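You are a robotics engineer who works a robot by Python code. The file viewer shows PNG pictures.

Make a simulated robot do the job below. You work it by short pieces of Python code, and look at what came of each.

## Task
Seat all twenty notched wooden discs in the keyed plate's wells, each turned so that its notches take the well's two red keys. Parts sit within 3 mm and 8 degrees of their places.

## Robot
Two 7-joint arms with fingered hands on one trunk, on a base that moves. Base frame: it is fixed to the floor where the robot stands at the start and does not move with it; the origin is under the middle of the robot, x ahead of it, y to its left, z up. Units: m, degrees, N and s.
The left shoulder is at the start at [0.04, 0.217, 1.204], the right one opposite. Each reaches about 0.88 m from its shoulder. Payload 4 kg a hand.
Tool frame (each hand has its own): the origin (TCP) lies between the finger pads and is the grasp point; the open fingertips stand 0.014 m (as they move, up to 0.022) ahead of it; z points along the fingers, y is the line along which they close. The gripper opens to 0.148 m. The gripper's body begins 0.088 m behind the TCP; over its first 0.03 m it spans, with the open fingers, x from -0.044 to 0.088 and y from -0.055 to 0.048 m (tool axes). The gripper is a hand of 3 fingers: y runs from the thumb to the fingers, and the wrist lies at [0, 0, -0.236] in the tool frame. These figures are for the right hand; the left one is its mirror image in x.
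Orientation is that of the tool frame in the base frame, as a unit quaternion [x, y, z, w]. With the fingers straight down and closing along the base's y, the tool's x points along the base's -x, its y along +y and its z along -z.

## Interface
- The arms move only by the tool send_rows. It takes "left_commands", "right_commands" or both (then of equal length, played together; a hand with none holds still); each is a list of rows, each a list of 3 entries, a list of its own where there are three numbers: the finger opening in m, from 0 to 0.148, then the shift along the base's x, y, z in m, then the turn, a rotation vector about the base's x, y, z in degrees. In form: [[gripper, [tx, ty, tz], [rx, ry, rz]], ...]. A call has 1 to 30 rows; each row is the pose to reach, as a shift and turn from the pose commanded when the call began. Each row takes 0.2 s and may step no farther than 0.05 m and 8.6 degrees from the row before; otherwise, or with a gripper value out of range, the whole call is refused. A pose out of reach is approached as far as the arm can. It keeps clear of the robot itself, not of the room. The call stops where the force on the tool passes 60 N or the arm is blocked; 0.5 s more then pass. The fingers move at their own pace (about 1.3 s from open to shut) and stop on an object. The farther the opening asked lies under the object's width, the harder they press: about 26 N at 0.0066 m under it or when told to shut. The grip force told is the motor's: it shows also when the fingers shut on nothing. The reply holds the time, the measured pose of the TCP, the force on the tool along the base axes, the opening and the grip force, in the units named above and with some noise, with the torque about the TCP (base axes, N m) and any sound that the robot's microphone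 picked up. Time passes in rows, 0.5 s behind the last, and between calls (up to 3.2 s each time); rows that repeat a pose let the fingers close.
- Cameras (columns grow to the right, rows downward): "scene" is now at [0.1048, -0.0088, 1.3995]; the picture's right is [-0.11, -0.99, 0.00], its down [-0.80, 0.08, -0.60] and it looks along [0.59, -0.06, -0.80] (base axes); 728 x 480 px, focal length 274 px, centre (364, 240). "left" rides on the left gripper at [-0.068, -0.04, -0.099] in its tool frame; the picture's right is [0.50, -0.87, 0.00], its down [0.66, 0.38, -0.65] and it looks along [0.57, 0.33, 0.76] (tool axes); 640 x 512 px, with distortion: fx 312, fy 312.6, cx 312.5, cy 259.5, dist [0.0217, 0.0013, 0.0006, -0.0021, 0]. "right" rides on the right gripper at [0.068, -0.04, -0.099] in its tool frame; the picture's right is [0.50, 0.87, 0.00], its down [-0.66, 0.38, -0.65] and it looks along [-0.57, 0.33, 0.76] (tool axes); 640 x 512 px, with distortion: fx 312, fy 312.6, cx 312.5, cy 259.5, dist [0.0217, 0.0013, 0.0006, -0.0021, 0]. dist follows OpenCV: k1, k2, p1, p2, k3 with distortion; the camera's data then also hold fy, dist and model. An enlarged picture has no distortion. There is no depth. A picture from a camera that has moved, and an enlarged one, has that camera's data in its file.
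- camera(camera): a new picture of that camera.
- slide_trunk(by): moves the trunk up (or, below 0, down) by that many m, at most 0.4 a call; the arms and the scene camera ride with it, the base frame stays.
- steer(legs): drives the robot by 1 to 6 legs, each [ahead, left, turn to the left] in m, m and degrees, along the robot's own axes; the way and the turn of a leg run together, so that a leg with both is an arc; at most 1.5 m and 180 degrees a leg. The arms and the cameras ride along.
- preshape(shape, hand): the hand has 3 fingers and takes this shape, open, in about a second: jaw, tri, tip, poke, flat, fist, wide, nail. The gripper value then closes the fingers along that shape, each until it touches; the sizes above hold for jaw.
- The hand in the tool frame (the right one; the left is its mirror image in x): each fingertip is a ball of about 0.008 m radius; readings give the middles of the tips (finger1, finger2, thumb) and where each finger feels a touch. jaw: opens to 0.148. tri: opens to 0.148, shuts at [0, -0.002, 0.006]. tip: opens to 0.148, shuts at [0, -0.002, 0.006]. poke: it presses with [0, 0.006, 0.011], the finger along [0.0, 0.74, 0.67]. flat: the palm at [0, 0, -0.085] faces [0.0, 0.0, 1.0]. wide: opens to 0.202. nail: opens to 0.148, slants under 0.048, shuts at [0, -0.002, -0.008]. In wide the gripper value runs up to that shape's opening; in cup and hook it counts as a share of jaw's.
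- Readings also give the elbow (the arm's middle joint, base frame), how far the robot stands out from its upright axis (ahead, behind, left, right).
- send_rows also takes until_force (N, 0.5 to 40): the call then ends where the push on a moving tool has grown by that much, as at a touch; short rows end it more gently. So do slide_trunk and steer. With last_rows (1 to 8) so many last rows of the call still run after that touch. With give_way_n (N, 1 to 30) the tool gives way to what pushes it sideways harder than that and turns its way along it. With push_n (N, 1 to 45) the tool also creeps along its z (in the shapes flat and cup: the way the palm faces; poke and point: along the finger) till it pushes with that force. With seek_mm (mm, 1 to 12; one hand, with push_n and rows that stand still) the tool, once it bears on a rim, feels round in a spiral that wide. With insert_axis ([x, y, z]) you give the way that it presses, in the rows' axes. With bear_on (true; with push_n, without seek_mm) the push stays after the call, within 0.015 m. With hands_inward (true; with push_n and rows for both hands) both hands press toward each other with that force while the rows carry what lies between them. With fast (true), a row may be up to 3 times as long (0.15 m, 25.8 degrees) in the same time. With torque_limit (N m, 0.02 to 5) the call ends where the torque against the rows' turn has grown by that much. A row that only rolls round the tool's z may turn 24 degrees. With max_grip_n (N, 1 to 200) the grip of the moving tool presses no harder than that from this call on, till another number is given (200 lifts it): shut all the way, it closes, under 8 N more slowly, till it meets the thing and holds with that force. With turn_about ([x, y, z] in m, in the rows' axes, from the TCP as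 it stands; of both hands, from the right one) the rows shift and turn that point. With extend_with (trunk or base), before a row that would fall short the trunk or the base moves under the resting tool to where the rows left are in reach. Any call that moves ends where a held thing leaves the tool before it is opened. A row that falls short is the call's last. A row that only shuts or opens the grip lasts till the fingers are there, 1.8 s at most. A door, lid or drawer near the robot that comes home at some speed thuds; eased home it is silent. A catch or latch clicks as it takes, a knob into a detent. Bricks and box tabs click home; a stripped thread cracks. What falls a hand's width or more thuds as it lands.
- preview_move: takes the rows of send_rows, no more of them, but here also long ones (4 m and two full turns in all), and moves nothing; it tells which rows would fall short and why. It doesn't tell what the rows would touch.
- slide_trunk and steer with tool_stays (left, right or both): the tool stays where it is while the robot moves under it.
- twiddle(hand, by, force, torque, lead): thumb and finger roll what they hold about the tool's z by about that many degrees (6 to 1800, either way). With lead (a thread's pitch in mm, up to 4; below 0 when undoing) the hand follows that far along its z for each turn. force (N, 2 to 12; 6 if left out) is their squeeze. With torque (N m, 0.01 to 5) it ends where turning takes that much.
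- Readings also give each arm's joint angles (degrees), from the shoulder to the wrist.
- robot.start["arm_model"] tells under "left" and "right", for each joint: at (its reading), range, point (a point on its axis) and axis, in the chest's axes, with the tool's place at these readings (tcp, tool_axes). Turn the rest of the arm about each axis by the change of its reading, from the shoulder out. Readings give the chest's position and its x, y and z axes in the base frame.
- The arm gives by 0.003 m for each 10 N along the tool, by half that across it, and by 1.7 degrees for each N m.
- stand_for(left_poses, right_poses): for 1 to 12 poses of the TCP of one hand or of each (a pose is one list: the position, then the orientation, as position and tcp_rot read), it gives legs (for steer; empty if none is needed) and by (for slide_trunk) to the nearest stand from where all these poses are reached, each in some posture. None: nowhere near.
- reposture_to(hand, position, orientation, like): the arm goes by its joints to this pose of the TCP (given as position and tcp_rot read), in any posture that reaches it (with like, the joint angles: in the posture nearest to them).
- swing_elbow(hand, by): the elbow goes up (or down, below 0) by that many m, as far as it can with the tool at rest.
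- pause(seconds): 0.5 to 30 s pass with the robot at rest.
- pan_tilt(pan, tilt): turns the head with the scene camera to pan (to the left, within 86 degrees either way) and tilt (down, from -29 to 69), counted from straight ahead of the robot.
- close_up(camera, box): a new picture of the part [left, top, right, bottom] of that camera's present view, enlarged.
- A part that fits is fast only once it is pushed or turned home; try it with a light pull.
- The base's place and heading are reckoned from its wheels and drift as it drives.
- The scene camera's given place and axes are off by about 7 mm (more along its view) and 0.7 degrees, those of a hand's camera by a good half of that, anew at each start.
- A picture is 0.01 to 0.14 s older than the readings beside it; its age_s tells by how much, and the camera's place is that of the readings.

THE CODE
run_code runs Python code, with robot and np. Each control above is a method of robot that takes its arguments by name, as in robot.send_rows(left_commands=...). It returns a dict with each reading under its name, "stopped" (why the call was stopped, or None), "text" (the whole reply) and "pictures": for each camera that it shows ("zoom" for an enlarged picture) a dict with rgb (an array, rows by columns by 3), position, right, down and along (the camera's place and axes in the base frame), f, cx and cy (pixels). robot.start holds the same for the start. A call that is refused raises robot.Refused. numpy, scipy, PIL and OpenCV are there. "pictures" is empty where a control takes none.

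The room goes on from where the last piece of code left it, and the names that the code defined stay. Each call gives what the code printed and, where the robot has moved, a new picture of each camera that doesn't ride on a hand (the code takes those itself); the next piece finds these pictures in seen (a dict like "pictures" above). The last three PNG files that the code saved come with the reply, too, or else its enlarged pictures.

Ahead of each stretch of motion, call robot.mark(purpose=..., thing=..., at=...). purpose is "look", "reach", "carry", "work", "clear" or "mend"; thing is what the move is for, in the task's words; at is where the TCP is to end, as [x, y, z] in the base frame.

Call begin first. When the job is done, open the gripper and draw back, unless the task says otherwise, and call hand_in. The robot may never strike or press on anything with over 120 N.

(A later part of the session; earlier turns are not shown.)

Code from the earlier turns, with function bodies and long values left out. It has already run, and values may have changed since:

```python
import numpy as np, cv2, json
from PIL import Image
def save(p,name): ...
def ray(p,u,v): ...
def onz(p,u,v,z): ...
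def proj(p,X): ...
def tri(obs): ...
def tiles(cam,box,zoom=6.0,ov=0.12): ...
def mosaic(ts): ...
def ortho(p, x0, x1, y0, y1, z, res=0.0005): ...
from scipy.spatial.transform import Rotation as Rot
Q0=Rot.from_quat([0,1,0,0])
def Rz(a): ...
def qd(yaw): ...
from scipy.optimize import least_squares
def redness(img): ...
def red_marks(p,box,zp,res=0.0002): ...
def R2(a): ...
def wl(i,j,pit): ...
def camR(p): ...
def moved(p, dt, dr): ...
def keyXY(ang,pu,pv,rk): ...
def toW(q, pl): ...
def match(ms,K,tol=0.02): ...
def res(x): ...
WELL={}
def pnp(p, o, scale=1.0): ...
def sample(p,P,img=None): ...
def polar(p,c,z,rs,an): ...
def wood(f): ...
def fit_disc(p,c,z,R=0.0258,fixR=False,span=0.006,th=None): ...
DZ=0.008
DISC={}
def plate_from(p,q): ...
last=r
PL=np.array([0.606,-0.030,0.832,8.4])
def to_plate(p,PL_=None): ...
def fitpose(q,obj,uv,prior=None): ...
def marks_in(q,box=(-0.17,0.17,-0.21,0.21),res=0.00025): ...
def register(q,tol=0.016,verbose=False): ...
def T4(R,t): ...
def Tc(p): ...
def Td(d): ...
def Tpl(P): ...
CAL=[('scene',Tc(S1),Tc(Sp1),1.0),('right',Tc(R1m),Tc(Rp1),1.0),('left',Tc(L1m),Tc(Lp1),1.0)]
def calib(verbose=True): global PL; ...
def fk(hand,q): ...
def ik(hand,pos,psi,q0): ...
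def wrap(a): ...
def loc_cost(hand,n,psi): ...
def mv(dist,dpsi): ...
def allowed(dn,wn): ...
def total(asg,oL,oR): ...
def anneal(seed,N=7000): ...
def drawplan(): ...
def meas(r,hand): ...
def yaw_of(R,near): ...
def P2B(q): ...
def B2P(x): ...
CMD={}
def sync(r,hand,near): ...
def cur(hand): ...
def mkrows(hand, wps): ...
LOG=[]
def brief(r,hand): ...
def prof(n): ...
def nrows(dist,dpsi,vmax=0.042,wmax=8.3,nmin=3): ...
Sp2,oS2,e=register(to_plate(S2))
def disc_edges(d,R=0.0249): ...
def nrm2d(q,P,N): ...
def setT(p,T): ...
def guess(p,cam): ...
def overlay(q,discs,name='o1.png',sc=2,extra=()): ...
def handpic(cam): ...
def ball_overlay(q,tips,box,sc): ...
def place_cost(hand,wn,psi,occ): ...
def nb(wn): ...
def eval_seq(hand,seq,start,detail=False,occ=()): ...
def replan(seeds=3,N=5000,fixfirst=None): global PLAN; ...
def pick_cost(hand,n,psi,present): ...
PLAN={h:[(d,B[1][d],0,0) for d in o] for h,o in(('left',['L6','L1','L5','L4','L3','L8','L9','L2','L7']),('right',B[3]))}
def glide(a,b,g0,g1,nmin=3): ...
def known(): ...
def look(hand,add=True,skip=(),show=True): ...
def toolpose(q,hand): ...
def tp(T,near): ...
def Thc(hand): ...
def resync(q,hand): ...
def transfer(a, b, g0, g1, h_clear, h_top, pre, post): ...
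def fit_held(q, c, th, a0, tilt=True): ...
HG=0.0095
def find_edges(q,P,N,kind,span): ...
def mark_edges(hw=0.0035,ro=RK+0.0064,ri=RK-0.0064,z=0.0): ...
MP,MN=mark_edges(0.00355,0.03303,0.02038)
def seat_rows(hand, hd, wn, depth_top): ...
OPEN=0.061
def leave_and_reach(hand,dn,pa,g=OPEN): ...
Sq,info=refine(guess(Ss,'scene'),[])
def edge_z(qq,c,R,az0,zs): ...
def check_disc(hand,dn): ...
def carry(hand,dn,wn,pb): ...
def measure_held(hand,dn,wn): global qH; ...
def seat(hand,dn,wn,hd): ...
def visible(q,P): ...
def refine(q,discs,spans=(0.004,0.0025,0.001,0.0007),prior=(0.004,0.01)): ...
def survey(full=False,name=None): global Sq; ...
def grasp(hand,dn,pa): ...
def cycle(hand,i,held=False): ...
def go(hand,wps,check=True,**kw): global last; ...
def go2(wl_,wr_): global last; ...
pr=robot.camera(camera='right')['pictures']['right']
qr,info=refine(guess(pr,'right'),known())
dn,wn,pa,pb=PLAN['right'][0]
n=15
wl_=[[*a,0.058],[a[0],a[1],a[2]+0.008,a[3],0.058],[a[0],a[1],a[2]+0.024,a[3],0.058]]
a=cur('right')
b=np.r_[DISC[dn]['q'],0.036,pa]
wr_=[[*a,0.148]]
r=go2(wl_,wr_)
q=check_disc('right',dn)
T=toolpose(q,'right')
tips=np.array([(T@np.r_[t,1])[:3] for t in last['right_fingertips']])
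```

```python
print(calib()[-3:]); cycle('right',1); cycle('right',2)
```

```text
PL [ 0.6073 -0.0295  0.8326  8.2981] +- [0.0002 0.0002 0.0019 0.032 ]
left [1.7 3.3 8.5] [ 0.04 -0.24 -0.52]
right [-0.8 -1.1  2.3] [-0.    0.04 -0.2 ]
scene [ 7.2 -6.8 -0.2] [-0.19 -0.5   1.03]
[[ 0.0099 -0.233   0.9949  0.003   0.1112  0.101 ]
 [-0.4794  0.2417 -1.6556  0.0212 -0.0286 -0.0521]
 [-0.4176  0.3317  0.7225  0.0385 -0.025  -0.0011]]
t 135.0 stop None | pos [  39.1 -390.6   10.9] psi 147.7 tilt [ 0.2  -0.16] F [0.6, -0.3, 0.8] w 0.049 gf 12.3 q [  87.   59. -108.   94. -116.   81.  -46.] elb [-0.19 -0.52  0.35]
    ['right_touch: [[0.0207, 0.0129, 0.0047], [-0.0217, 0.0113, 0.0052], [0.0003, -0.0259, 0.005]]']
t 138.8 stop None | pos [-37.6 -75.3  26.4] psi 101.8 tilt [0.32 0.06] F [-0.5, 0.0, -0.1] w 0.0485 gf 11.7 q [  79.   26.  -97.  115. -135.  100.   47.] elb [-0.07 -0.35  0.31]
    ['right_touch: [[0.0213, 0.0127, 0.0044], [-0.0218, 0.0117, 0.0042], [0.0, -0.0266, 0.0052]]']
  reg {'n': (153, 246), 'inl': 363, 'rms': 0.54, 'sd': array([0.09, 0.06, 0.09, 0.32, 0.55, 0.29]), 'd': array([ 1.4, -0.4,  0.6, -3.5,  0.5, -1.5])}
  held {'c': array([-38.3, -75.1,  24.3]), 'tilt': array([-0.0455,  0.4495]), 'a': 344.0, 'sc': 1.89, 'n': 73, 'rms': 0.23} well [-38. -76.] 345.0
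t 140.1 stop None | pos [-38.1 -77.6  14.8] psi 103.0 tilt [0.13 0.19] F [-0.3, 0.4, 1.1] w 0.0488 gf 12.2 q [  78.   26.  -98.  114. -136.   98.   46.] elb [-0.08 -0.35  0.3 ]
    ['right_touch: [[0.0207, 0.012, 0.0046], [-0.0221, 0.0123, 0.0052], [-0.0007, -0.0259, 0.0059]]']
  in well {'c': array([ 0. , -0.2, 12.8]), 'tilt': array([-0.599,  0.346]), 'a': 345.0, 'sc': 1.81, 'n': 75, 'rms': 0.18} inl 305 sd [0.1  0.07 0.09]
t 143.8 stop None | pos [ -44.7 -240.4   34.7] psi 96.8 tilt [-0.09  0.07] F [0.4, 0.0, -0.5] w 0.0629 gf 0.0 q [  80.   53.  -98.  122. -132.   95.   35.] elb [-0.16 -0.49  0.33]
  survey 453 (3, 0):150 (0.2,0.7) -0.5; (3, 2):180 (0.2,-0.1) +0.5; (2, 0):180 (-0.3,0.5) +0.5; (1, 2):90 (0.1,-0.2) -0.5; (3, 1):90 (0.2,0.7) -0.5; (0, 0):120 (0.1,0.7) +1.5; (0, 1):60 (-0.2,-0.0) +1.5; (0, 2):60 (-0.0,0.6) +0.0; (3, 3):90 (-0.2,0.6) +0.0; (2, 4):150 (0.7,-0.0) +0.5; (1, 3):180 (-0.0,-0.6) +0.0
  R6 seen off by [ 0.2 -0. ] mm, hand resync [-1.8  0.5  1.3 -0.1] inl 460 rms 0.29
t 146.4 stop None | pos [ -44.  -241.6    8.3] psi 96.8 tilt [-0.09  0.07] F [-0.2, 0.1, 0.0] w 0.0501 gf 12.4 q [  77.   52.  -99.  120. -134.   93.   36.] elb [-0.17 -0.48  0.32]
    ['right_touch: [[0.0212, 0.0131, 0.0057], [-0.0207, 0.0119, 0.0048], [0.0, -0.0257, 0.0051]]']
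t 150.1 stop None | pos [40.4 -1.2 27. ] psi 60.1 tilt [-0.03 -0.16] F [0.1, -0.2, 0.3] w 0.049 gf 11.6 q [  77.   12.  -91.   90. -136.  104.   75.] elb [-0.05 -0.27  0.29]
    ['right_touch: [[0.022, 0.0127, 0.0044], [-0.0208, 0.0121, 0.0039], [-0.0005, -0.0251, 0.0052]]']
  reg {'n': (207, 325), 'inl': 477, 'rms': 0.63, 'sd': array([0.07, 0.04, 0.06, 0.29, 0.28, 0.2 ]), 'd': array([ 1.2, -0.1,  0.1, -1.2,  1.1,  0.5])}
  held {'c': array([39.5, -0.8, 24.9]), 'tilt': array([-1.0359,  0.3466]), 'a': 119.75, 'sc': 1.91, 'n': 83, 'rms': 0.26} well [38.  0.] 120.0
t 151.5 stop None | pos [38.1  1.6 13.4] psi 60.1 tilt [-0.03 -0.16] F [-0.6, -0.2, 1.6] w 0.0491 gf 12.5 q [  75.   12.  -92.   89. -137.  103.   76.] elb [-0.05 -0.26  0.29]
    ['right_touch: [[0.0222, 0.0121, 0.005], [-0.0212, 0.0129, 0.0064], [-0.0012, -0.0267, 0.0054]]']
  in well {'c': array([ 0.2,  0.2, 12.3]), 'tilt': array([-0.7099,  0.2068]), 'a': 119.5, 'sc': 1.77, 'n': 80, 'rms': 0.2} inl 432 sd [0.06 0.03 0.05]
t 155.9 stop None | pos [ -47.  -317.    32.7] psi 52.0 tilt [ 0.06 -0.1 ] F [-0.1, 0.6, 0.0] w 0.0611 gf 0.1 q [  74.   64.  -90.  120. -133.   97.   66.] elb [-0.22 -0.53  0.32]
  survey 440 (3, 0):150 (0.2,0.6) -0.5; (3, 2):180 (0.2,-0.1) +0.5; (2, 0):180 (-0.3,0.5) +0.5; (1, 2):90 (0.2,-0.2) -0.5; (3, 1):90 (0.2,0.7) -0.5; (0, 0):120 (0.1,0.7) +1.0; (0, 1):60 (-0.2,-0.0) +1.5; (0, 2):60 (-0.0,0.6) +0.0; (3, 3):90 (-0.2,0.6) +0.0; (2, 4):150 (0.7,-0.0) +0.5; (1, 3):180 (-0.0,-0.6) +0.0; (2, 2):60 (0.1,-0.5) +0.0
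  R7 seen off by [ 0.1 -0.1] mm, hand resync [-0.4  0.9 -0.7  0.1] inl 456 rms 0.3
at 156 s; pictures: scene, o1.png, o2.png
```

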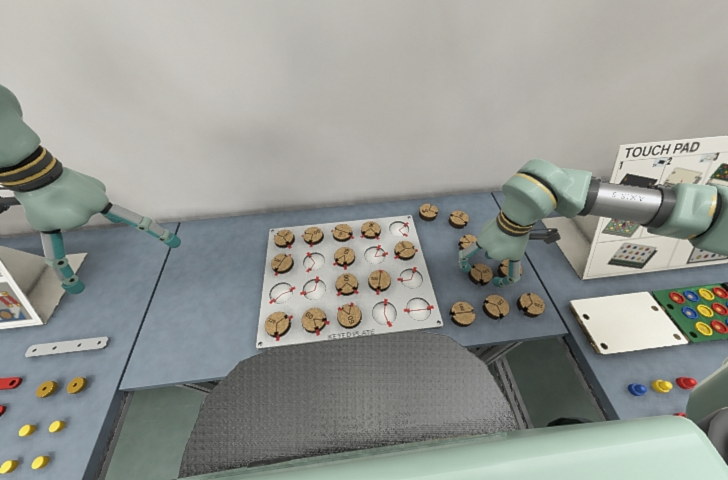

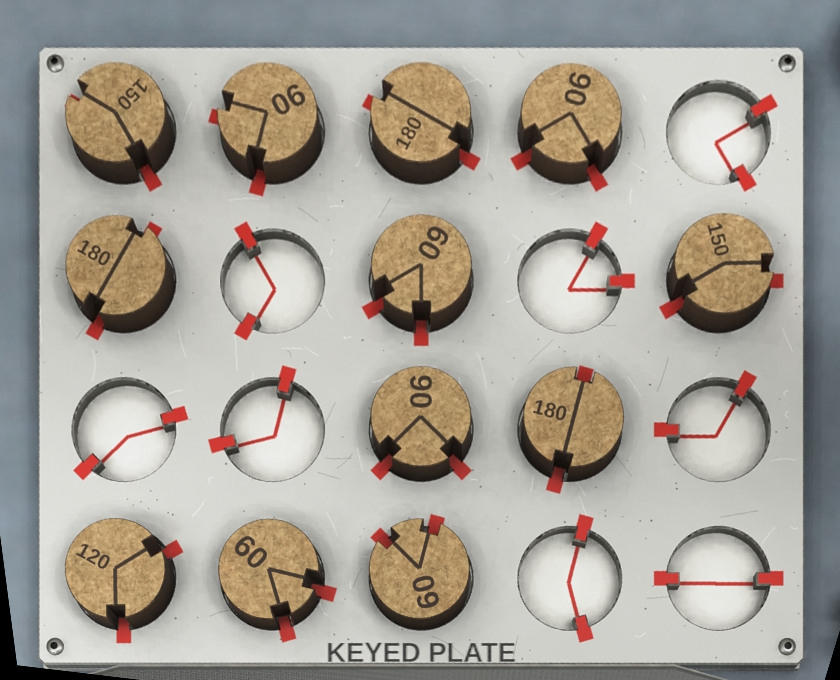

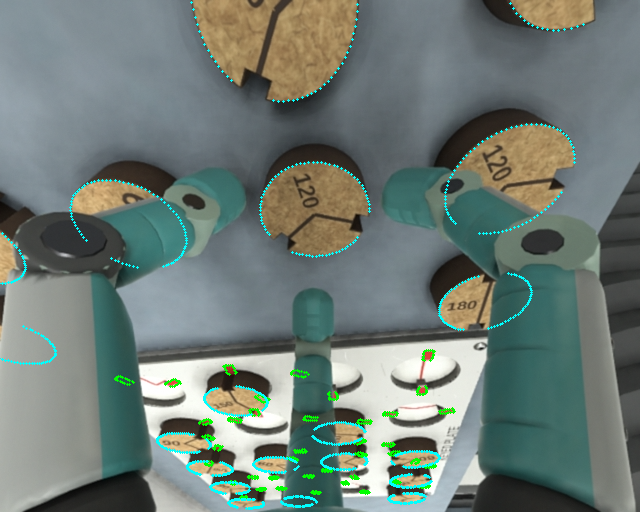

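```python
for dn_,wn_,pa_,pb_ in PLAN['right'][3:]:
    rows=mkrows('right',[[*DISC[dn_]['q'],0.058,(pa_+52)/2,0.05],[*DISC[dn_]['q'],0.01,pa_,0.05],[*WELL[wn_]['q'],0.058,pb_,0.05],[*WELL[wn_]['q'],0.013,pb_,0.05]])
    print(dn_,wn_,robot.preview_move(right_commands=rows)['text'].split('\n')[0])
cycle('right',3)
```

```text
R7 (2, 1) every row is in reach
R8 (0, 3) every row is in reach
R10 (1, 1) every row is in reach
R9 (0, 4) every row is in reach
R11 (1, 4) every row is in reach
R4 (2, 3) every row is in reach
R1 (3, 4) every row is in reach
R2 (1, 0) every row is in reach
t 158.4 stop None | pos [ -45.6 -317.2   11.2] psi 51.9 tilt [ 0.06 -0.1 ] F [0.1, 0.0, -0.4] w 0.047 gf 11.8 q [  71.   63.  -91.  118. -135.   94.   67.] elb [-0.22 -0.53  0.31]
    ['right_touch: [[0.0228, 0.0127, 0.0049], [-0.0218, 0.0139, 0.005], [0.0001, -0.0241, 0.0055]]']
t 162.5 stop None | pos [40.1 74.9 27. ] psi 43.0 tilt [-0.05  0.1 ] F [0.0, -0.1, -0.1] w 0.047 gf 12.3 q [  75.    1.  -88.   79. -140.  107.   91.] elb [-0.05 -0.19  0.28]
    ['right_touch: [[0.0207, 0.0123, 0.0046], [-0.0229, 0.012, 0.0045], [-0.0003, -0.0252, 0.0055]]']
  reg {'n': (74, 247), 'inl': 303, 'rms': 0.57, 'sd': array([0.09, 0.07, 0.08, 0.56, 0.44, 0.32]), 'd': array([-0.2,  0.7, -0.8, -0.7,  0.8, -1.1])}
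  held {'c': array([39.4, 76.9, 23.2]), 'tilt': array([-0.1568,  0.0857]), 'a': 28.5, 'sc': 1.94, 'n': 77, 'rms': 0.26} well [38. 76.] 30.0
t 163.8 stop None | pos [38.5 74.7 15.2] psi 44.4 tilt [-0.2   0.15] F [-1.2, -0.5, 1.0] w 0.047 gf 12.7 q [  74.    1.  -89.   78. -140.  106.   90.] elb [-0.05 -0.19  0.27]
    ['right_touch: [[0.0213, 0.0133, 0.0048], [-0.0239, 0.0128, 0.0049], [0.0004, -0.0244, 0.005]]']
  in well {'c': array([ 0.4, -0.2, 12.3]), 'tilt': array([-0.5166,  0.236 ]), 'a': 30.0, 'sc': 1.8, 'n': 72, 'rms': 0.19} inl 295 sd [0.06 0.04 0.05]
t 168.8 stop None | pos [ -41.6 -391.    34.3] psi 99.8 tilt [ 0.09 -0.07] F [-0.4, 0.4, -0.4] w 0.0616 gf 0.1 q [  82.   71. -100.  113. -126.   89.    7.] elb [-0.26 -0.56  0.35]
  survey 429 (3, 0):150 (0.2,0.7) -0.5; (3, 2):180 (0.2,-0.1) +0.5; (2, 0):180 (-0.3,0.5) +0.5; (1, 2):90 (0.2,-0.2) -0.5; (3, 1):90 (0.1,0.7) -0.5; (0, 0):120 (0.1,0.7) +1.0; (0, 1):60 (-0.2,-0.0) +1.5; (0, 2):60 (-0.0,0.6) +0.0; (3, 3):90 (-0.2,0.6) +0.0; (2, 4):150 (0.7,-0.0) +0.5; (1, 3):180 (-0.0,-0.6) +0.5; (2, 2):60 (0.1,-0.5) -0.5; (2, 1):120 (0.2,-0.6) +0.0
  R8 seen off by [ 0.2 -0.1] mm, hand resync [ 1.3 -1.6  0.5 -0.1] inl 300 rms 0.22
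at 169 s; pictures: scene, o1.png, o2.png
```

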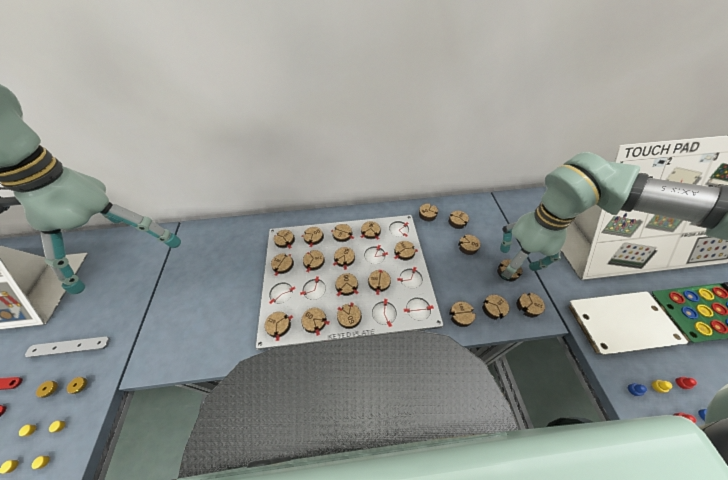

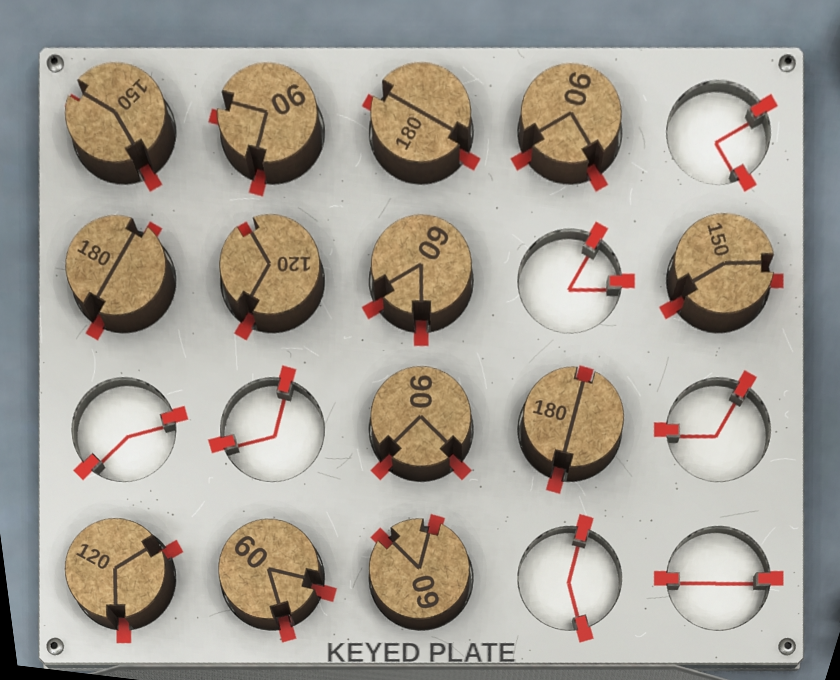

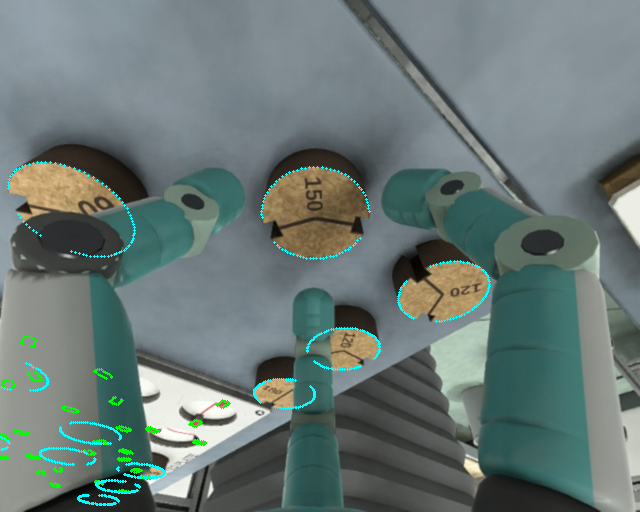

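```python
cycle('right',4); cycle('right',5)
```

```text
t 171.4 stop None | pos [ -46.1 -388.5    9.7] psi 99.8 tilt [ 0.09 -0.07] F [0.0, 0.5, 0.4] w 0.0485 gf 12.4 q [  78.   70. -100.  112. -127.   85.   10.] elb [-0.26 -0.55  0.34]
    ['right_touch: [[0.0202, 0.013, 0.0043], [-0.0221, 0.0124, 0.0051], [0.0005, -0.0254, 0.0051]]']
t 177.0 stop None | pos [-114.3  -75.8   27.3] psi 236.0 tilt [-0.02  0.25] F [-0.5, 1.1, -0.1] w 0.0482 gf 12.9 q [  89.   23. -114.  129. -131.   86.  -62.] elb [-0.06 -0.33  0.36]
    ['right_touch: [[0.0211, 0.0136, 0.0053], [-0.0221, 0.0116, 0.0044], [0.0004, -0.0267, 0.0059]]']
  reg {'n': (52, 148), 'inl': 175, 'rms': 0.51, 'sd': array([0.06, 0.04, 0.1 , 0.47, 0.42, 0.27]), 'd': array([ 0.2,  0.6,  0.4,  1.1,  0.5, -0.4])}
  held {'c': array([-114.9,  -75.8,   23.8]), 'tilt': array([-0.5615, -0.0956]), 'a': 194.0, 'sc': 1.96, 'n': 76, 'rms': 0.26} well [-114.  -76.] 195.0
t 178.4 stop None | pos [-112.7  -76.4   15.1] psi 237.0 tilt [0.07 0.32] F [0.9, -0.9, -0.1] w 0.0483 gf 11.7 q [  88.   23. -115.  128. -132.   85.  -63.] elb [-0.06 -0.34  0.35]
    ['right_touch: [[0.0213, 0.013, 0.0048], [-0.0222, 0.0121, 0.0046], [0.0, -0.0261, 0.005]]']
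  in well {'c': array([-0.5,  0.2, 13.2]), 'tilt': array([0.6437, 0.1295]), 'a': 194.75, 'sc': 1.83, 'n': 74, 'rms': 0.28} inl 194 sd [0.06 0.04 0.08]
t 182.4 stop None | pos [-130.3 -320.2   33.5] psi 211.3 tilt [-0.15  0.07] F [0.1, 0.2, -0.5] w 0.0607 gf 0.1 q [  99.   69. -125.  136. -131.   83.  -76.] elb [-0.25 -0.55  0.38]
  survey 416 (3, 0):150 (0.2,0.7) -0.5; (3, 2):180 (0.2,-0.1) +0.5; (2, 0):180 (-0.3,0.4) +0.5; (1, 2):90 (0.2,-0.2) -0.5; (3, 1):90 (0.2,0.7) -0.5; (0, 0):120 (0.1,0.7) +1.0; (0, 1):60 (-0.2,-0.0) +1.5; (0, 2):60 (0.0,0.6) +0.0; (3, 3):90 (-0.2,0.6) +0.0; (2, 4):150 (0.7,-0.0) +0.5; (1, 3):180 (-0.0,-0.6) +0.0; (2, 2):60 (0.1,-0.5) +0.0; (2, 1):120 (0.2,-0.6) +0.0; (0, 3):150 (-0.5,0.1) +0.5
  R10 seen off by [0.2 0. ] mm, hand resync [ 0.3 -1.2  0.2  0.3] inl 182 rms 0.17
t 184.9 stop None | pos [-130.5 -317.5    9.7] psi 210.8 tilt [-0.22  0.29] F [0.2, -0.4, -0.1] w 0.0465 gf 11.9 q [  95.   68. -125.  134. -134.   80.  -73.] elb [-0.24 -0.55  0.36]
    ['right_touch: [[0.0225, 0.0131, 0.0067], [-0.0212, 0.0127, 0.005], [-0.0006, -0.0235, 0.0051]]']
t 189.2 stop None | pos [-38.7  77.   26.5] psi 135.9 tilt [-0.07  0.14] F [-0.3, -0.3, -0.4] w 0.0465 gf 11.9 q [  80.    2.  -97.   96. -132.  101.   18.] elb [-0.05 -0.2   0.3 ]
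    ['right_touch: [[0.0231, 0.0136, 0.0056], [-0.0206, 0.0118, 0.0044], [-0.0003, -0.0244, 0.005]]']
  reg {'n': (59, 287), 'inl': 322, 'rms': 0.57, 'sd': array([0.06, 0.08, 0.08, 0.38, 0.52, 0.29]), 'd': array([-0.4,  0.1,  0.3,  0.8,  0.8,  1.3])}
  held {'c': array([-39.3,  76. ,  24.1]), 'tilt': array([-0.446,  0.277]), 'a': 345.0, 'sc': 1.98, 'n': 81, 'rms': 0.26} well [-38.  76.] 345.0
t 190.5 stop None | pos [-37.4  77.9  15. ] psi 135.9 tilt [-0.07  0.14] F [-0.1, -0.3, 2.0] w 0.0466 gf 11.8 q [  78.    2.  -98.   95. -133.  100.   18.] elb [-0.05 -0.2   0.29]
    ['right_touch: [[0.0247, 0.0129, 0.0068], [-0.0218, 0.011, 0.0047], [0.0005, -0.0238, 0.0052]]']
  in well {'c': array([ 0.1, -0.3, 12.4]), 'tilt': array([-0.3773, -0.1666]), 'a': 345.0, 'sc': 1.87, 'n': 80, 'rms': 0.25} inl 352 sd [0.04 0.06 0.04]
t 195.0 stop None | pos [-138.4 -240.    31.8] psi 144.5 tilt [-0.25 -0.06] F [-0.1, -0.3, 1.4] w 0.0619 gf 0.0 q [  83.   57. -108.  141. -139.   94.    4.] elb [-0.19 -0.51  0.33]
  survey 405 (3, 0):150 (0.2,0.6) -0.5; (3, 2):180 (0.2,-0.1) +0.5; (2, 0):180 (-0.3,0.4) +0.5; (1, 2):90 (0.2,-0.2) -0.5; (3, 1):90 (0.2,0.7) -0.5; (0, 0):120 (0.1,0.7) +1.5; (0, 1):60 (-0.2,-0.0) +1.5; (0, 2):60 (-0.0,0.6) +0.0; (3, 3):90 (-0.2,0.6) +0.0; (2, 4):150 (0.7,-0.0) +0.5; (1, 3):180 (-0.0,-0.6) +0.0; (2, 2):60 (0.1,-0.5) +0.0; (2, 1):120 (0.2,-0.6) +0.0; (0, 3):150 (-0.5,0.1) +0.5; (1, 1):120 (0.5,0.2) +0.0
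  R9 seen off by [0.1 0.1] mm, hand resync [-0.8  0.8 -0.2 -0.5] inl 109 rms 0.2
at 195 s; pictures: scene, o1.png, o2.png
```

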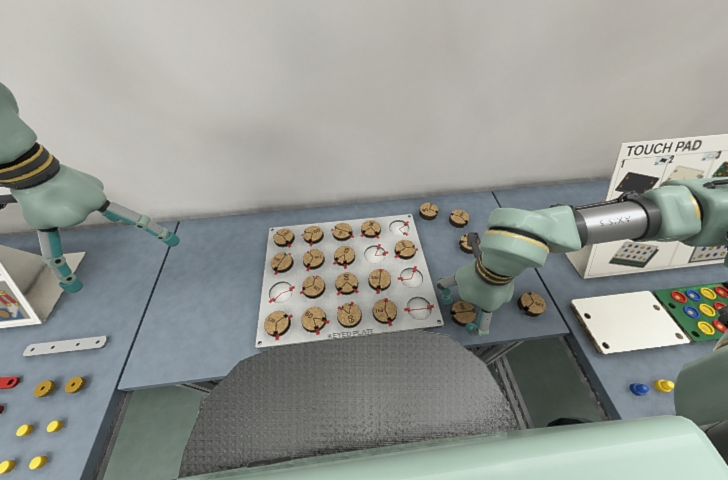

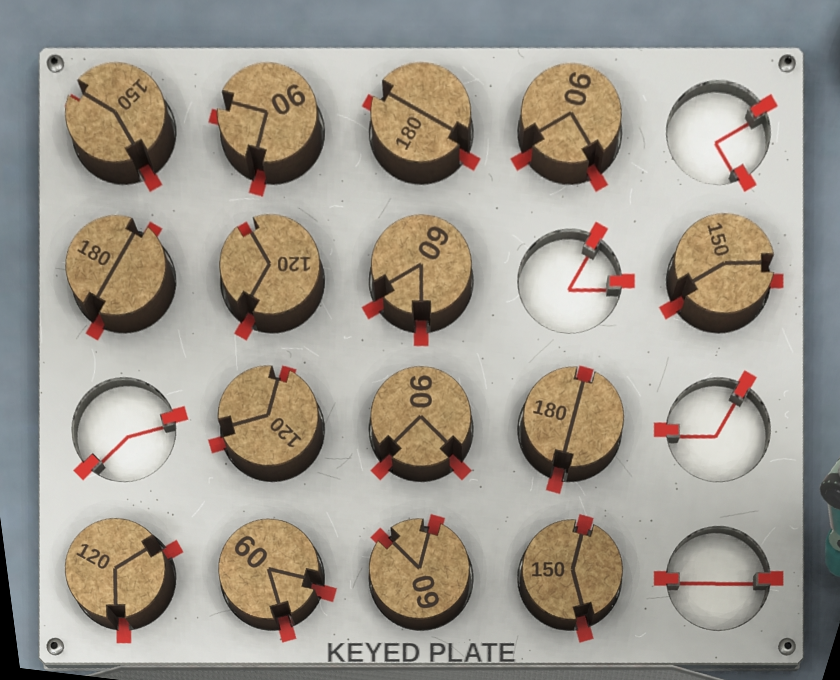

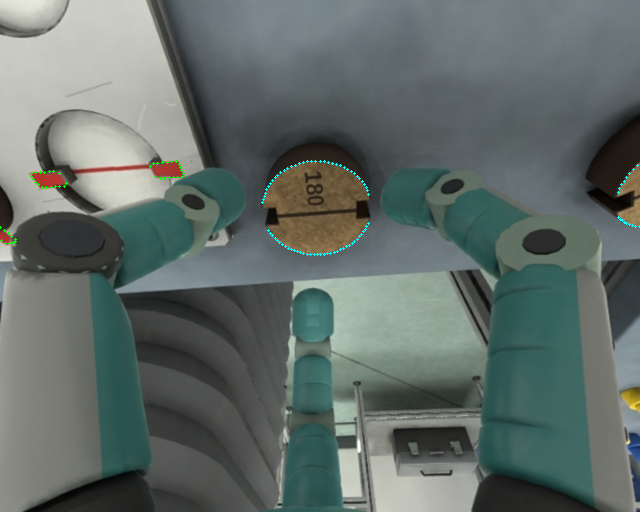

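```python
cycle('right',6); cycle('right',7)
```

```text
t 197.6 stop None | pos [-136.7 -241.7   10.1] psi 145.1 tilt [-0.28 -0.17] F [-1.0, 0.4, 0.9] w 0.0482 gf 12.0 q [  80.   57. -109.  139. -142.   92.    4.] elb [-0.19 -0.51  0.32]
    ['right_touch: [[0.021, 0.0126, 0.0047], [-0.022, 0.0121, 0.0058], [-0.0001, -0.0261, 0.005]]']
t 199.6 stop None | pos [-113.4 -151.6   27.5] psi 145.5 tilt [-0.25 -0.06] F [1.7, 0.1, -0.9] w 0.0484 gf 11.4 q [  81.   39. -104.  135. -139.   98.   12.] elb [-0.11 -0.43  0.32]
    ['right_touch: [[0.0216, 0.013, 0.005], [-0.0222, 0.0118, 0.0055], [0.0001, -0.0261, 0.0049]]']
  reg {'n': (21, 70), 'inl': 81, 'rms': 0.58, 'sd': array([0.35, 0.24, 0.51, 2.57, 3.09, 0.82]), 'd': array([ 0.5,  1.1, -2.4,  1.6, 12.3,  2. ])}
  held {'c': array([-114.9, -149.5,   23.8]), 'tilt': array([-0.352 ,  0.5672]), 'a': 268.75, 'sc': 1.91, 'n': 78, 'rms': 0.16} well [-114. -152.] 270.0
Traceback (most recent call last):
  File "code47", line 1, in <module>
    cycle('right',6); cycle('right',7)
    ~~~~~^^^^^^^^^^^
  File "code40", line 11, in cycle
    if info['inl']<50 or np.max(info['sd'][:3])>0.5: raise RuntimeError('poor registration')
                                                     ^^^^^^^^^^^^^^^^^^^^^^^^^^^^^^^^^^^^^^^
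RuntimeError: poor registration
at 200 s; pictures: scene, 558_zoom.png, 559_zoom.png, 560_zoom.png
```

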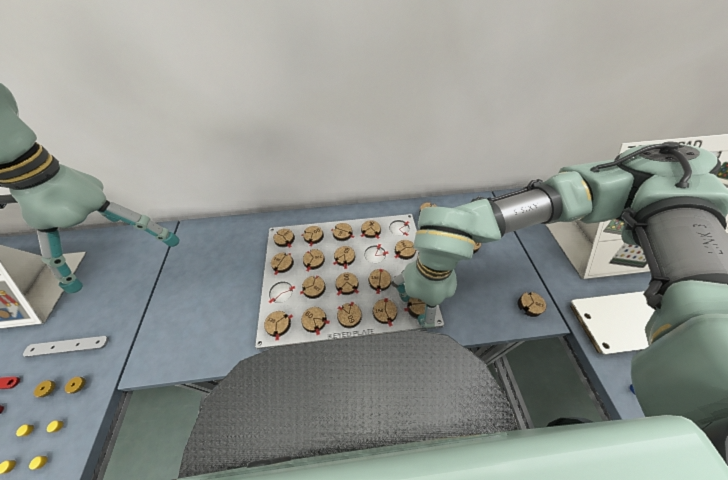

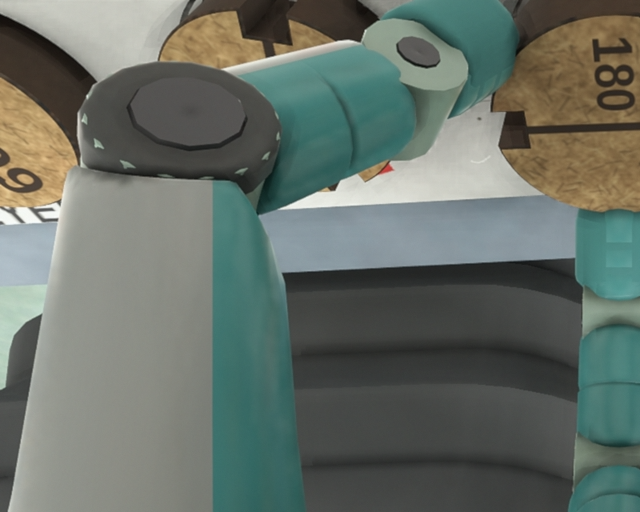

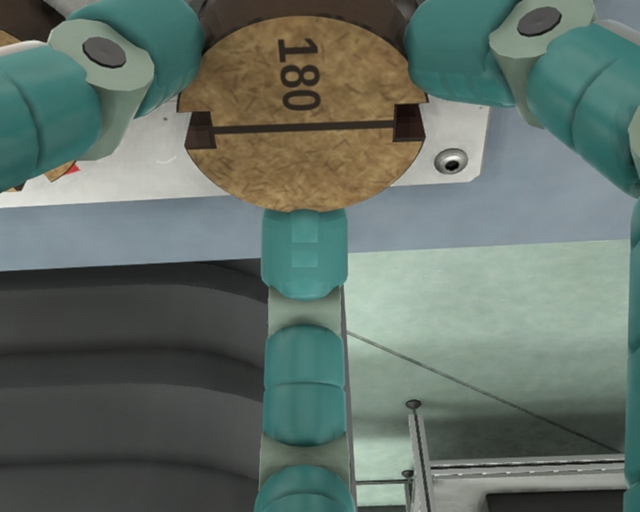

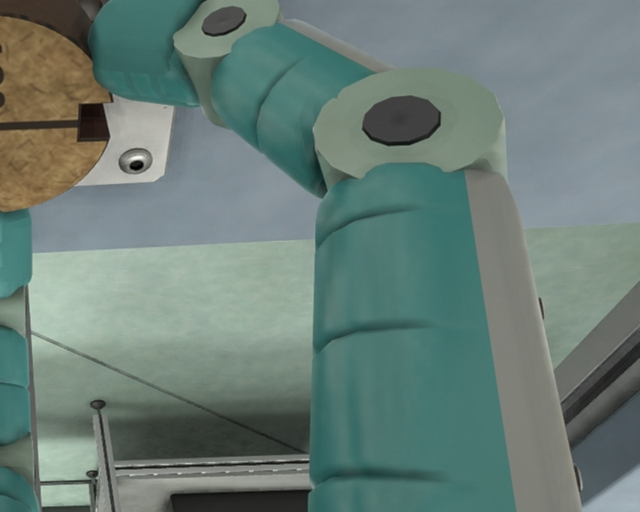

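```python
pm=mosaic(tiles('right',[0,0,640,330],zoom=2.0))
qH,info=refine(guess(pm,'right'),known(),prior=(0.0012,0.002)); print(info)
hd=fit_held(qH,np.r_[WELL[(0,4)]['q'],DZ+0.017],180,270); print(hd)
g0=guess(pm,'right'); print('by readings only',fit_held(g0,np.r_[WELL[(0,4)]['q'],DZ+0.017],180,270))
survey()
for zz in(0.023,0.024,0.025): print(zz,fit_disc(Sq,WELL[(0,4)]['q'],zz,R=0.0249,fixR=True,th=180))
an=np.linspace(0,6.283,120); C=np.c_[np.cos(an),np.sin(an),0*an]
scr=np.array([[-0.146,-0.1865,0.0]])
overlay(qH,known()+[dict(q=hd['c'][:2],z=hd['c'][2],a=hd['a'],th=180)],sc=1,extra=[(np.r_[WELL[w]['q'],0]+0.0268*C,(255,0,255)) for w in((0,4),(1,4),(0,3),(1,3))]+[(hd['c']-[0,0,0.020]+0.025*C,(255,255,0))])
save(robot.close_up(camera='scene',box=[365,262,486,342])['pictures']['zoom'],'o2.png')
```

```text
{'n': (30, 74), 'inl': 90, 'rms': 0.59, 'sd': array([0.35, 0.22, 0.29, 1.56, 3.23, 0.69]), 'd': array([ 0.1,  0.7, -1.5,  0.3,  7.6,  0.8])}
{'c': array([-0.1148, -0.1499,  0.0244]), 'tilt': array([-0.3674,  0.2358]), 'a': 268.5, 'sc': 1.89, 'n': 79, 'rms': 0.27}
by readings only {'c': array([-0.1142, -0.1506,  0.0253]), 'tilt': array([-0.3894, -0.1886]), 'a': 268.5, 'sc': 1.89, 'n': 80, 'rms': 0.27}
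  survey 350 (3, 0):150 (0.2,0.6) -0.5; (3, 2):180 (0.2,-0.1) +0.5; (2, 0):180 (-0.3,0.4) +0.5; (1, 2):90 (0.2,-0.2) -0.5; (3, 1):90 (0.2,0.7) -0.5; (0, 0):120 (0.1,0.8) +1.0; (0, 1):60 (-0.2,-0.0) +1.5; (0, 2):60 (-0.0,0.6) +0.0; (3, 3):90 (-0.2,0.6) +0.0; (2, 4):150 (0.7,-0.0) +0.5; (1, 3):180 (0.0,-0.6) +0.0; (2, 2):60 (0.1,-0.5) -0.5; (2, 1):120 (0.2,-0.6) +0.0; (0, 3):150 (-0.5,0.1) +0.5; (1, 1):120 (0.5,0.2) +0.0
0.023 {'c': array([-0.1133, -0.1509]), 'R': 0.0249, 'n': 41, 'rms': 0.00010006203964573025, 'th': 180, 'a': np.float64(87.0), 'sc': 1.1469320058822632}
0.024 {'c': array([-0.1137, -0.1507]), 'R': 0.0249, 'n': 40, 'rms': 9.061670486728139e-05, 'th': 180, 'a': np.float64(87.0), 'sc': 1.1469831466674805}
0.025 {'c': array([-0.1141, -0.1505]), 'R': 0.0249, 'n': 40, 'rms': 9.049828887866578e-05, 'th': 180, 'a': np.float64(87.0), 'sc': 1.1660571098327637}
at 200 s; pictures: o1.png, o2.png
```

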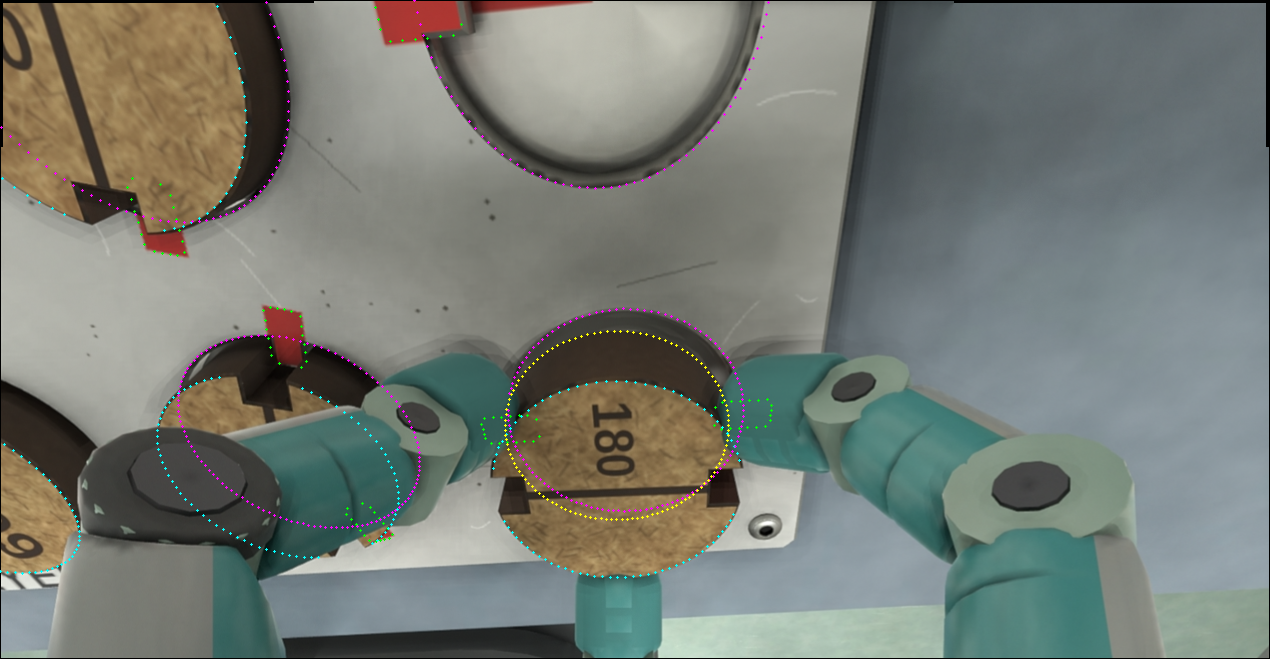

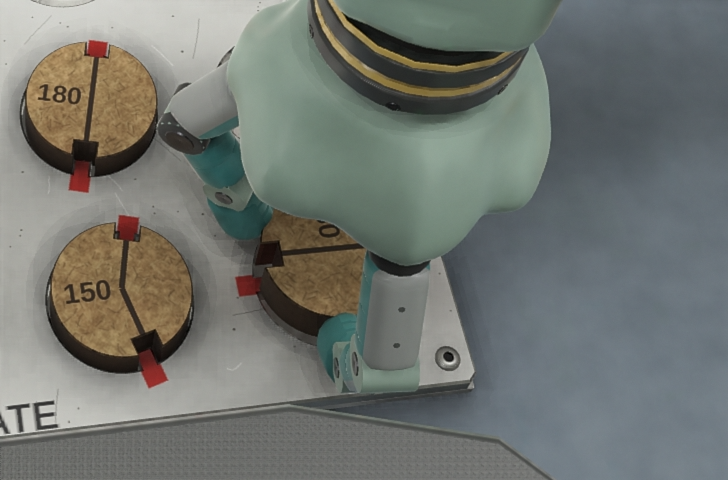

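```python
def refine(q,discs,spans=(0.004,0.0025,0.001,0.0007),prior=(0.001,0.002)):
    q0=q; x=np.zeros(6); v=visible(q,MP)
    if discs:
        E=[disc_edges(d) for d in discs]; DP=np.vstack([e[0] for e in E]); DN=np.vstack([e[1] for e in E]); v2=visible(q,DP); DP,DN=DP[v2],DN[v2]
    for sp in spans:
        L=[find_edges(q,MP[v],MN[v],'mark',sp)[:3]]
        if discs: L.append(find_edges(q,DP,DN,'disc',sp)[:3])
        P,N,U=[np.vstack([l[i] for l in L]) for i in range(3)]
        if len(P)<10: return q,dict(n=len(P),inl=0,rms=9,sd=np.ones(6)*9)
        n=nrm2d(q,P,N); sc=q['f']/312*0.25 if q['f']<700 else 0.6
        wt=np.where(np.arange(len(P))<len(L[0][0]),1.0,0.6)
        f=lambda d:np.r_[((proj(moved(q0,d[:3],d[3:]),P)-U)*n).sum(1)/sc*wt,np.tile(np.r_[d[:3]/prior[0],d[3:]/prior[1]]/3,9)]
        s=least_squares(f,x,x_scale=0.001,loss='cauchy',f_scale=1.5 if sp<0.002 else 5); x=s.x; q=moved(q0,x[:3],x[3:])
    rr=s.fun[:len(P)]/wt; inl=np.abs(rr)<3
    return q,dict(n=(len(L[0][0]),len(P)-len(L[0][0])),inl=int(inl.sum()),rms=round(float(rr[inl].std()*sc),2),sd=np.round(np.sqrt(np.diag(np.linalg.inv(s.jac.T@s.jac)))*1e3,2),d=np.round(x*1e3,1))
def measure_held(hand,dn,wn):
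    global qH
    pm=mosaic(tiles(hand,[0,0,640,440],zoom=2.0))
    qH,info=refine(guess(pm,hand),known())
    hd=fit_held(qH,np.r_[WELL[wn]['q'],DZ+0.017],DISC[dn]['th'],WELL[wn]['a'])
    print('  reg',info); print('  held',hd and {k:np.round(v*1e3,1) if k=='c' else v for k,v in hd.items()},'well',WELL[wn]['q']*1e3,WELL[wn]['a'])
    if info['inl']>80 and np.max(info['sd'][:3])<0.2: CAL.append((hand,Tc(pm),Tc(qH),1.0))
    return hd,info
hd['c']=np.array([-0.1143,-0.1504,0.0247]); hd['a']=268.4
dn,wn,pa,pb=PLAN['right'][6]
seat('right',dn,wn,hd)
def onward(hand,i):
    dn,wn,pa,pb=PLAN[hand][i]; leave_and_reach(hand,dn,pa); survey(name='o1.png'); calib(False); q=check_disc(hand,dn); overlay(q,known(),sc=1,name='o2.png')
onward('right',7)
```

```text
t 201.0 stop None | pos [-112.3 -151.4   14.6] psi 147.0 tilt [-0.36 -0.04] F [-1.1, -1.4, 1.4] w 0.0485 gf 12.3 q [  79.   39. -105.  134. -141.   97.   11.] elb [-0.11 -0.43  0.31]
    ['right_touch: [[0.022, 0.0134, 0.0045], [-0.0223, 0.0121, 0.005], [0.0004, -0.0248, 0.0044]]']
  in well {'c': array([ 0.1,  0.2, 11.9]), 'tilt': array([0.0196, 0.1289]), 'a': 270.0, 'sc': 1.78, 'n': 81, 'rms': 0.21} inl 64 sd [0.2  0.16 0.21]
t 204.5 stop None | pos [-133.5 -395.7   34.3] psi 151.1 tilt [-0.09  0.13] F [0.6, -0.2, -0.6] w 0.06 gf 0.0 q [  87.   83. -108.  129. -130.   88.  -38.] elb [-0.33 -0.57  0.36]
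  survey 395 (3, 0):150 (0.2,0.6) -0.5; (3, 2):180 (0.2,-0.1) +0.5; (2, 0):180 (-0.3,0.4) +0.5; (1, 2):90 (0.1,-0.2) -0.5; (3, 1):90 (0.2,0.7) -0.5; (0, 0):120 (0.1,0.7) +1.0; (0, 1):60 (-0.2,-0.1) +1.5; (0, 2):60 (-0.0,0.6) +0.0; (3, 3):90 (-0.2,0.6) +0.0; (2, 4):150 (0.7,-0.0) +0.5; (1, 3):180 (-0.0,-0.6) +0.0; (2, 2):60 (0.1,-0.4) +0.0; (2, 1):120 (0.2,-0.6) +0.0; (0, 3):150 (-0.5,0.1) +0.5; (1, 1):120 (0.5,0.2) +0.0; (0, 4):180 (0.7,0.1) +0.0
  R11 seen off by [ 0.9 -0.4] mm, hand resync [0.2 0.  0.4 0. ] inl 74 rms 0.17
at 204 s; pictures: scene, o1.png, o2.png
```

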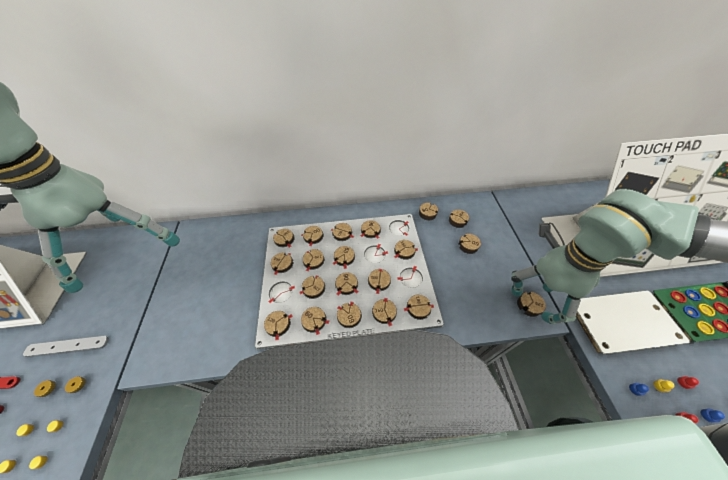

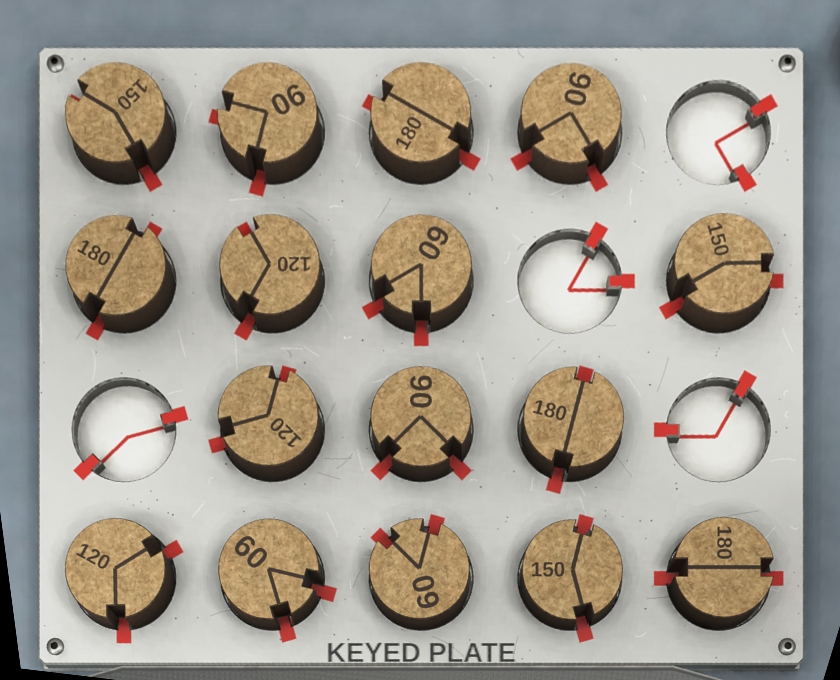

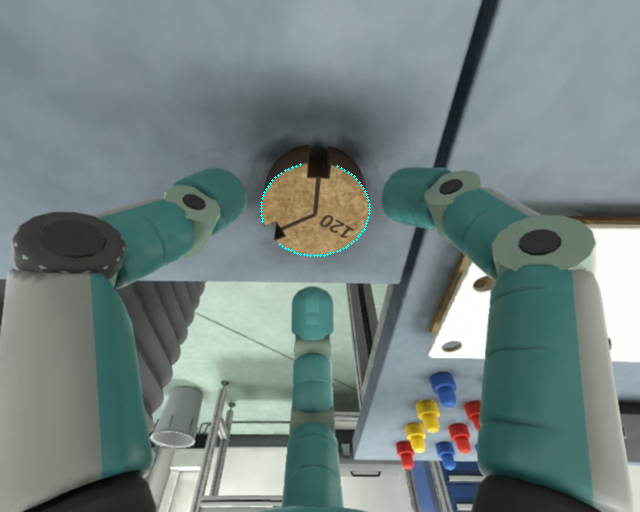

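```python
cycle('right',7)
import re
bx=B2P([0.1689,-0.094,0])[0]
for hand,wps,t in LOG:
    m=re.search(r'stands out: \[([\d.]+)',t); w=wps[-1]
    if w[0]>0.03: print(hand,np.round(w[:4],3),'front',round(float(m.group(1))+bx,3),'beyond TCP',round(float(m.group(1))+bx-w[0],3))
print('table back edge',[round(onz(Sp2,*proj(Sp2,[[0.25-59*0.0007,v,0.008]])[0],-0.012)[0],4) for v in(-0.25,0.2)])
```

```text
t 207.0 stop None | pos [-132.5 -396.9    9.1] psi 151.1 tilt [-0.11  0.02] F [0.3, -0.2, -0.1] w 0.0458 gf 12.1 q [  83.   82. -110.  128. -132.   83.  -35.] elb [-0.32 -0.57  0.35]
    ['right_touch: [[0.0228, 0.013, 0.0061], [-0.0222, 0.0129, 0.0066], [-0.0001, -0.0247, 0.0051]]']
t 209.9 stop None | pos [ -37.7 -151.1   27.3] psi 124.2 tilt [0.35 0.22] F [0.5, 0.1, -0.6] w 0.046 gf 11.8 q [  82.   38. -100.  119. -132.   96.   20.] elb [-0.1  -0.42  0.32]
    ['right_touch: [[0.0225, 0.0116, 0.0063], [-0.0219, 0.0137, 0.0051], [0.0, -0.0233, 0.0043]]']
  reg {'n': (94, 300), 'inl': 362, 'rms': 0.53, 'sd': array([0.06, 0.05, 0.08, 0.35, 0.4 , 0.23]), 'd': array([-1.6, -1.1,  0.7,  0.9, -3.6,  0.9])}
  held {'c': array([ -39.4, -151.3,   25.7]), 'tilt': array([ 0.4112, -0.0898]), 'a': 331.75, 'sc': 1.91, 'n': 87, 'rms': 0.26} well [ -38. -152.] 330.0
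t 211.7 stop stopped in row 5 (right hand): the force on the tool changed by as much as was asked; the commanded pose now lies on the row's line, as far along as the tool got | pos [ -35.7 -152.7   14.3] psi 122.6 tilt [0.1  0.21] F [-0.9, -0.7, -0.2] w 0.0462 gf 11.9 q [  80.   38. -100.  118. -133.   95.   21.] elb [-0.1  -0.42  0.31]
    ['right_touch: [[0.0231, 0.0136, 0.0054], [-0.0224, 0.0134, 0.0052], [-0.0004, -0.0245, 0.0057]]']
  in well {'c': array([ 0.6, -0.3, 13.4]), 'tilt': array([-0.0568, -0.3702]), 'a': 330.25, 'sc': 1.78, 'n': 79, 'rms': 0.18} inl 344 sd [0.05 0.05 0.07]
t 214.7 stop None | pos [  41.6 -319.8   35. ] psi 144.9 tilt [0.03 0.11] F [-0.5, -1.2, 0.5] w 0.0616 gf 0.0 q [  88.   54. -105.  100. -120.   88.  -34.] elb [-0.17 -0.49  0.35]
  survey 388 (3, 0):150 (0.2,0.7) -0.5; (3, 2):180 (0.2,-0.1) +0.5; (2, 0):180 (-0.3,0.4) +0.5; (1, 2):90 (0.1,-0.2) -0.5; (3, 1):90 (0.2,0.7) -0.5; (0, 0):120 (0.1,0.7) +1.0; (0, 1):60 (-0.2,-0.0) +1.5; (0, 2):60 (-0.0,0.6) +0.0; (3, 3):90 (-0.2,0.6) +0.0; (2, 4):150 (0.7,-0.0) +0.5; (1, 3):180 (-0.1,-0.6) +0.0; (2, 2):60 (0.1,-0.5) -0.5; (2, 1):120 (0.2,-0.6) +0.0; (0, 3):150 (-0.5,0.1) +0.5; (1, 1):120 (0.5,0.2) +0.0; (0, 4):180 (0.7,0.1) +0.0; (1, 4):120 (0.7,-0.1) +0.0
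  R4 seen off by [0.2 0. ] mm, hand resync [-0.2 -0.9  0.1 -0.1] inl 121 rms 0.21
left [  0.114   0.152   0.024 131.   ] front 0.178 beyond TCP 0.064
left [  0.114   0.152   0.012 132.   ] front 0.177 beyond TCP 0.063
left [ 0.117  0.401  0.033 91.   ] front 0.197 beyond TCP 0.08
left [ 0.117  0.401  0.01  91.   ] front 0.191 beyond TCP 0.074
left [  0.114   0.      0.027 120.   ] front 0.184 beyond TCP 0.07
left [  0.115   0.001   0.012 119.75 ] front 0.184 beyond TCP 0.069
left [  0.04    0.25    0.033 118.   ] front 0.115 beyond TCP 0.075
left [  0.04   0.25   0.01 118.  ] front 0.112 beyond TCP 0.072
left [  0.038   0.152   0.027 151.   ] front 0.099 beyond TCP 0.061
left [  0.038   0.152   0.013 151.   ] front 0.099 beyond TCP 0.061
left [  0.031   0.404   0.033 184.   ] front 0.105 beyond TCP 0.074
left [  0.031   0.404   0.01  184.   ] front 0.103 beyond TCP 0.072
left [ 0.114  0.076  0.027 95.   ] front 0.189 beyond TCP 0.075
left [ 0.114  0.077  0.014 93.75 ] front 0.189 beyond TCP 0.075
left [ 0.131  0.319  0.033 97.   ] front 0.21 beyond TCP 0.079
left [ 0.131  0.319  0.01  97.   ] front 0.207 beyond TCP 0.076
left [  0.04    0.32    0.033 121.   ] front 0.115 beyond TCP 0.075
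left [  0.04   0.32   0.01 121.  ] front 0.109 beyond TCP 0.069
left [  0.114  -0.076   0.027 128.5  ] front 0.179 beyond TCP 0.065
left [  0.114  -0.073   0.012 128.25 ] front 0.179 beyond TCP 0.065
right [ 0.118 -0.399  0.01   1.   ] front 0.186 beyond TCP 0.068
right [  0.038  -0.152   0.027 153.5  ] front 0.15 beyond TCP 0.112
right [  0.039  -0.149   0.013 152.5  ] front 0.151 beyond TCP 0.112
right [  0.04   -0.39    0.033 148.   ] front 0.154 beyond TCP 0.114
right [  0.04  -0.39   0.01 148.  ] front 0.151 beyond TCP 0.111
right [ 0.038  0.     0.027 60.   ] front 0.11 beyond TCP 0.072
right [ 0.037  0.001  0.013 60.25 ] front 0.109 beyond TCP 0.072
right [ 0.038  0.076  0.027 43.   ] front 0.103 beyond TCP 0.065
right [ 0.037  0.075  0.015 44.5  ] front 0.103 beyond TCP 0.066
right [  0.04   -0.32    0.033 145.   ] front 0.152 beyond TCP 0.112
table back edge [np.float64(0.2281), np.float64(0.2281)]
at 215 s; pictures: scene, o1.png, o2.png
```

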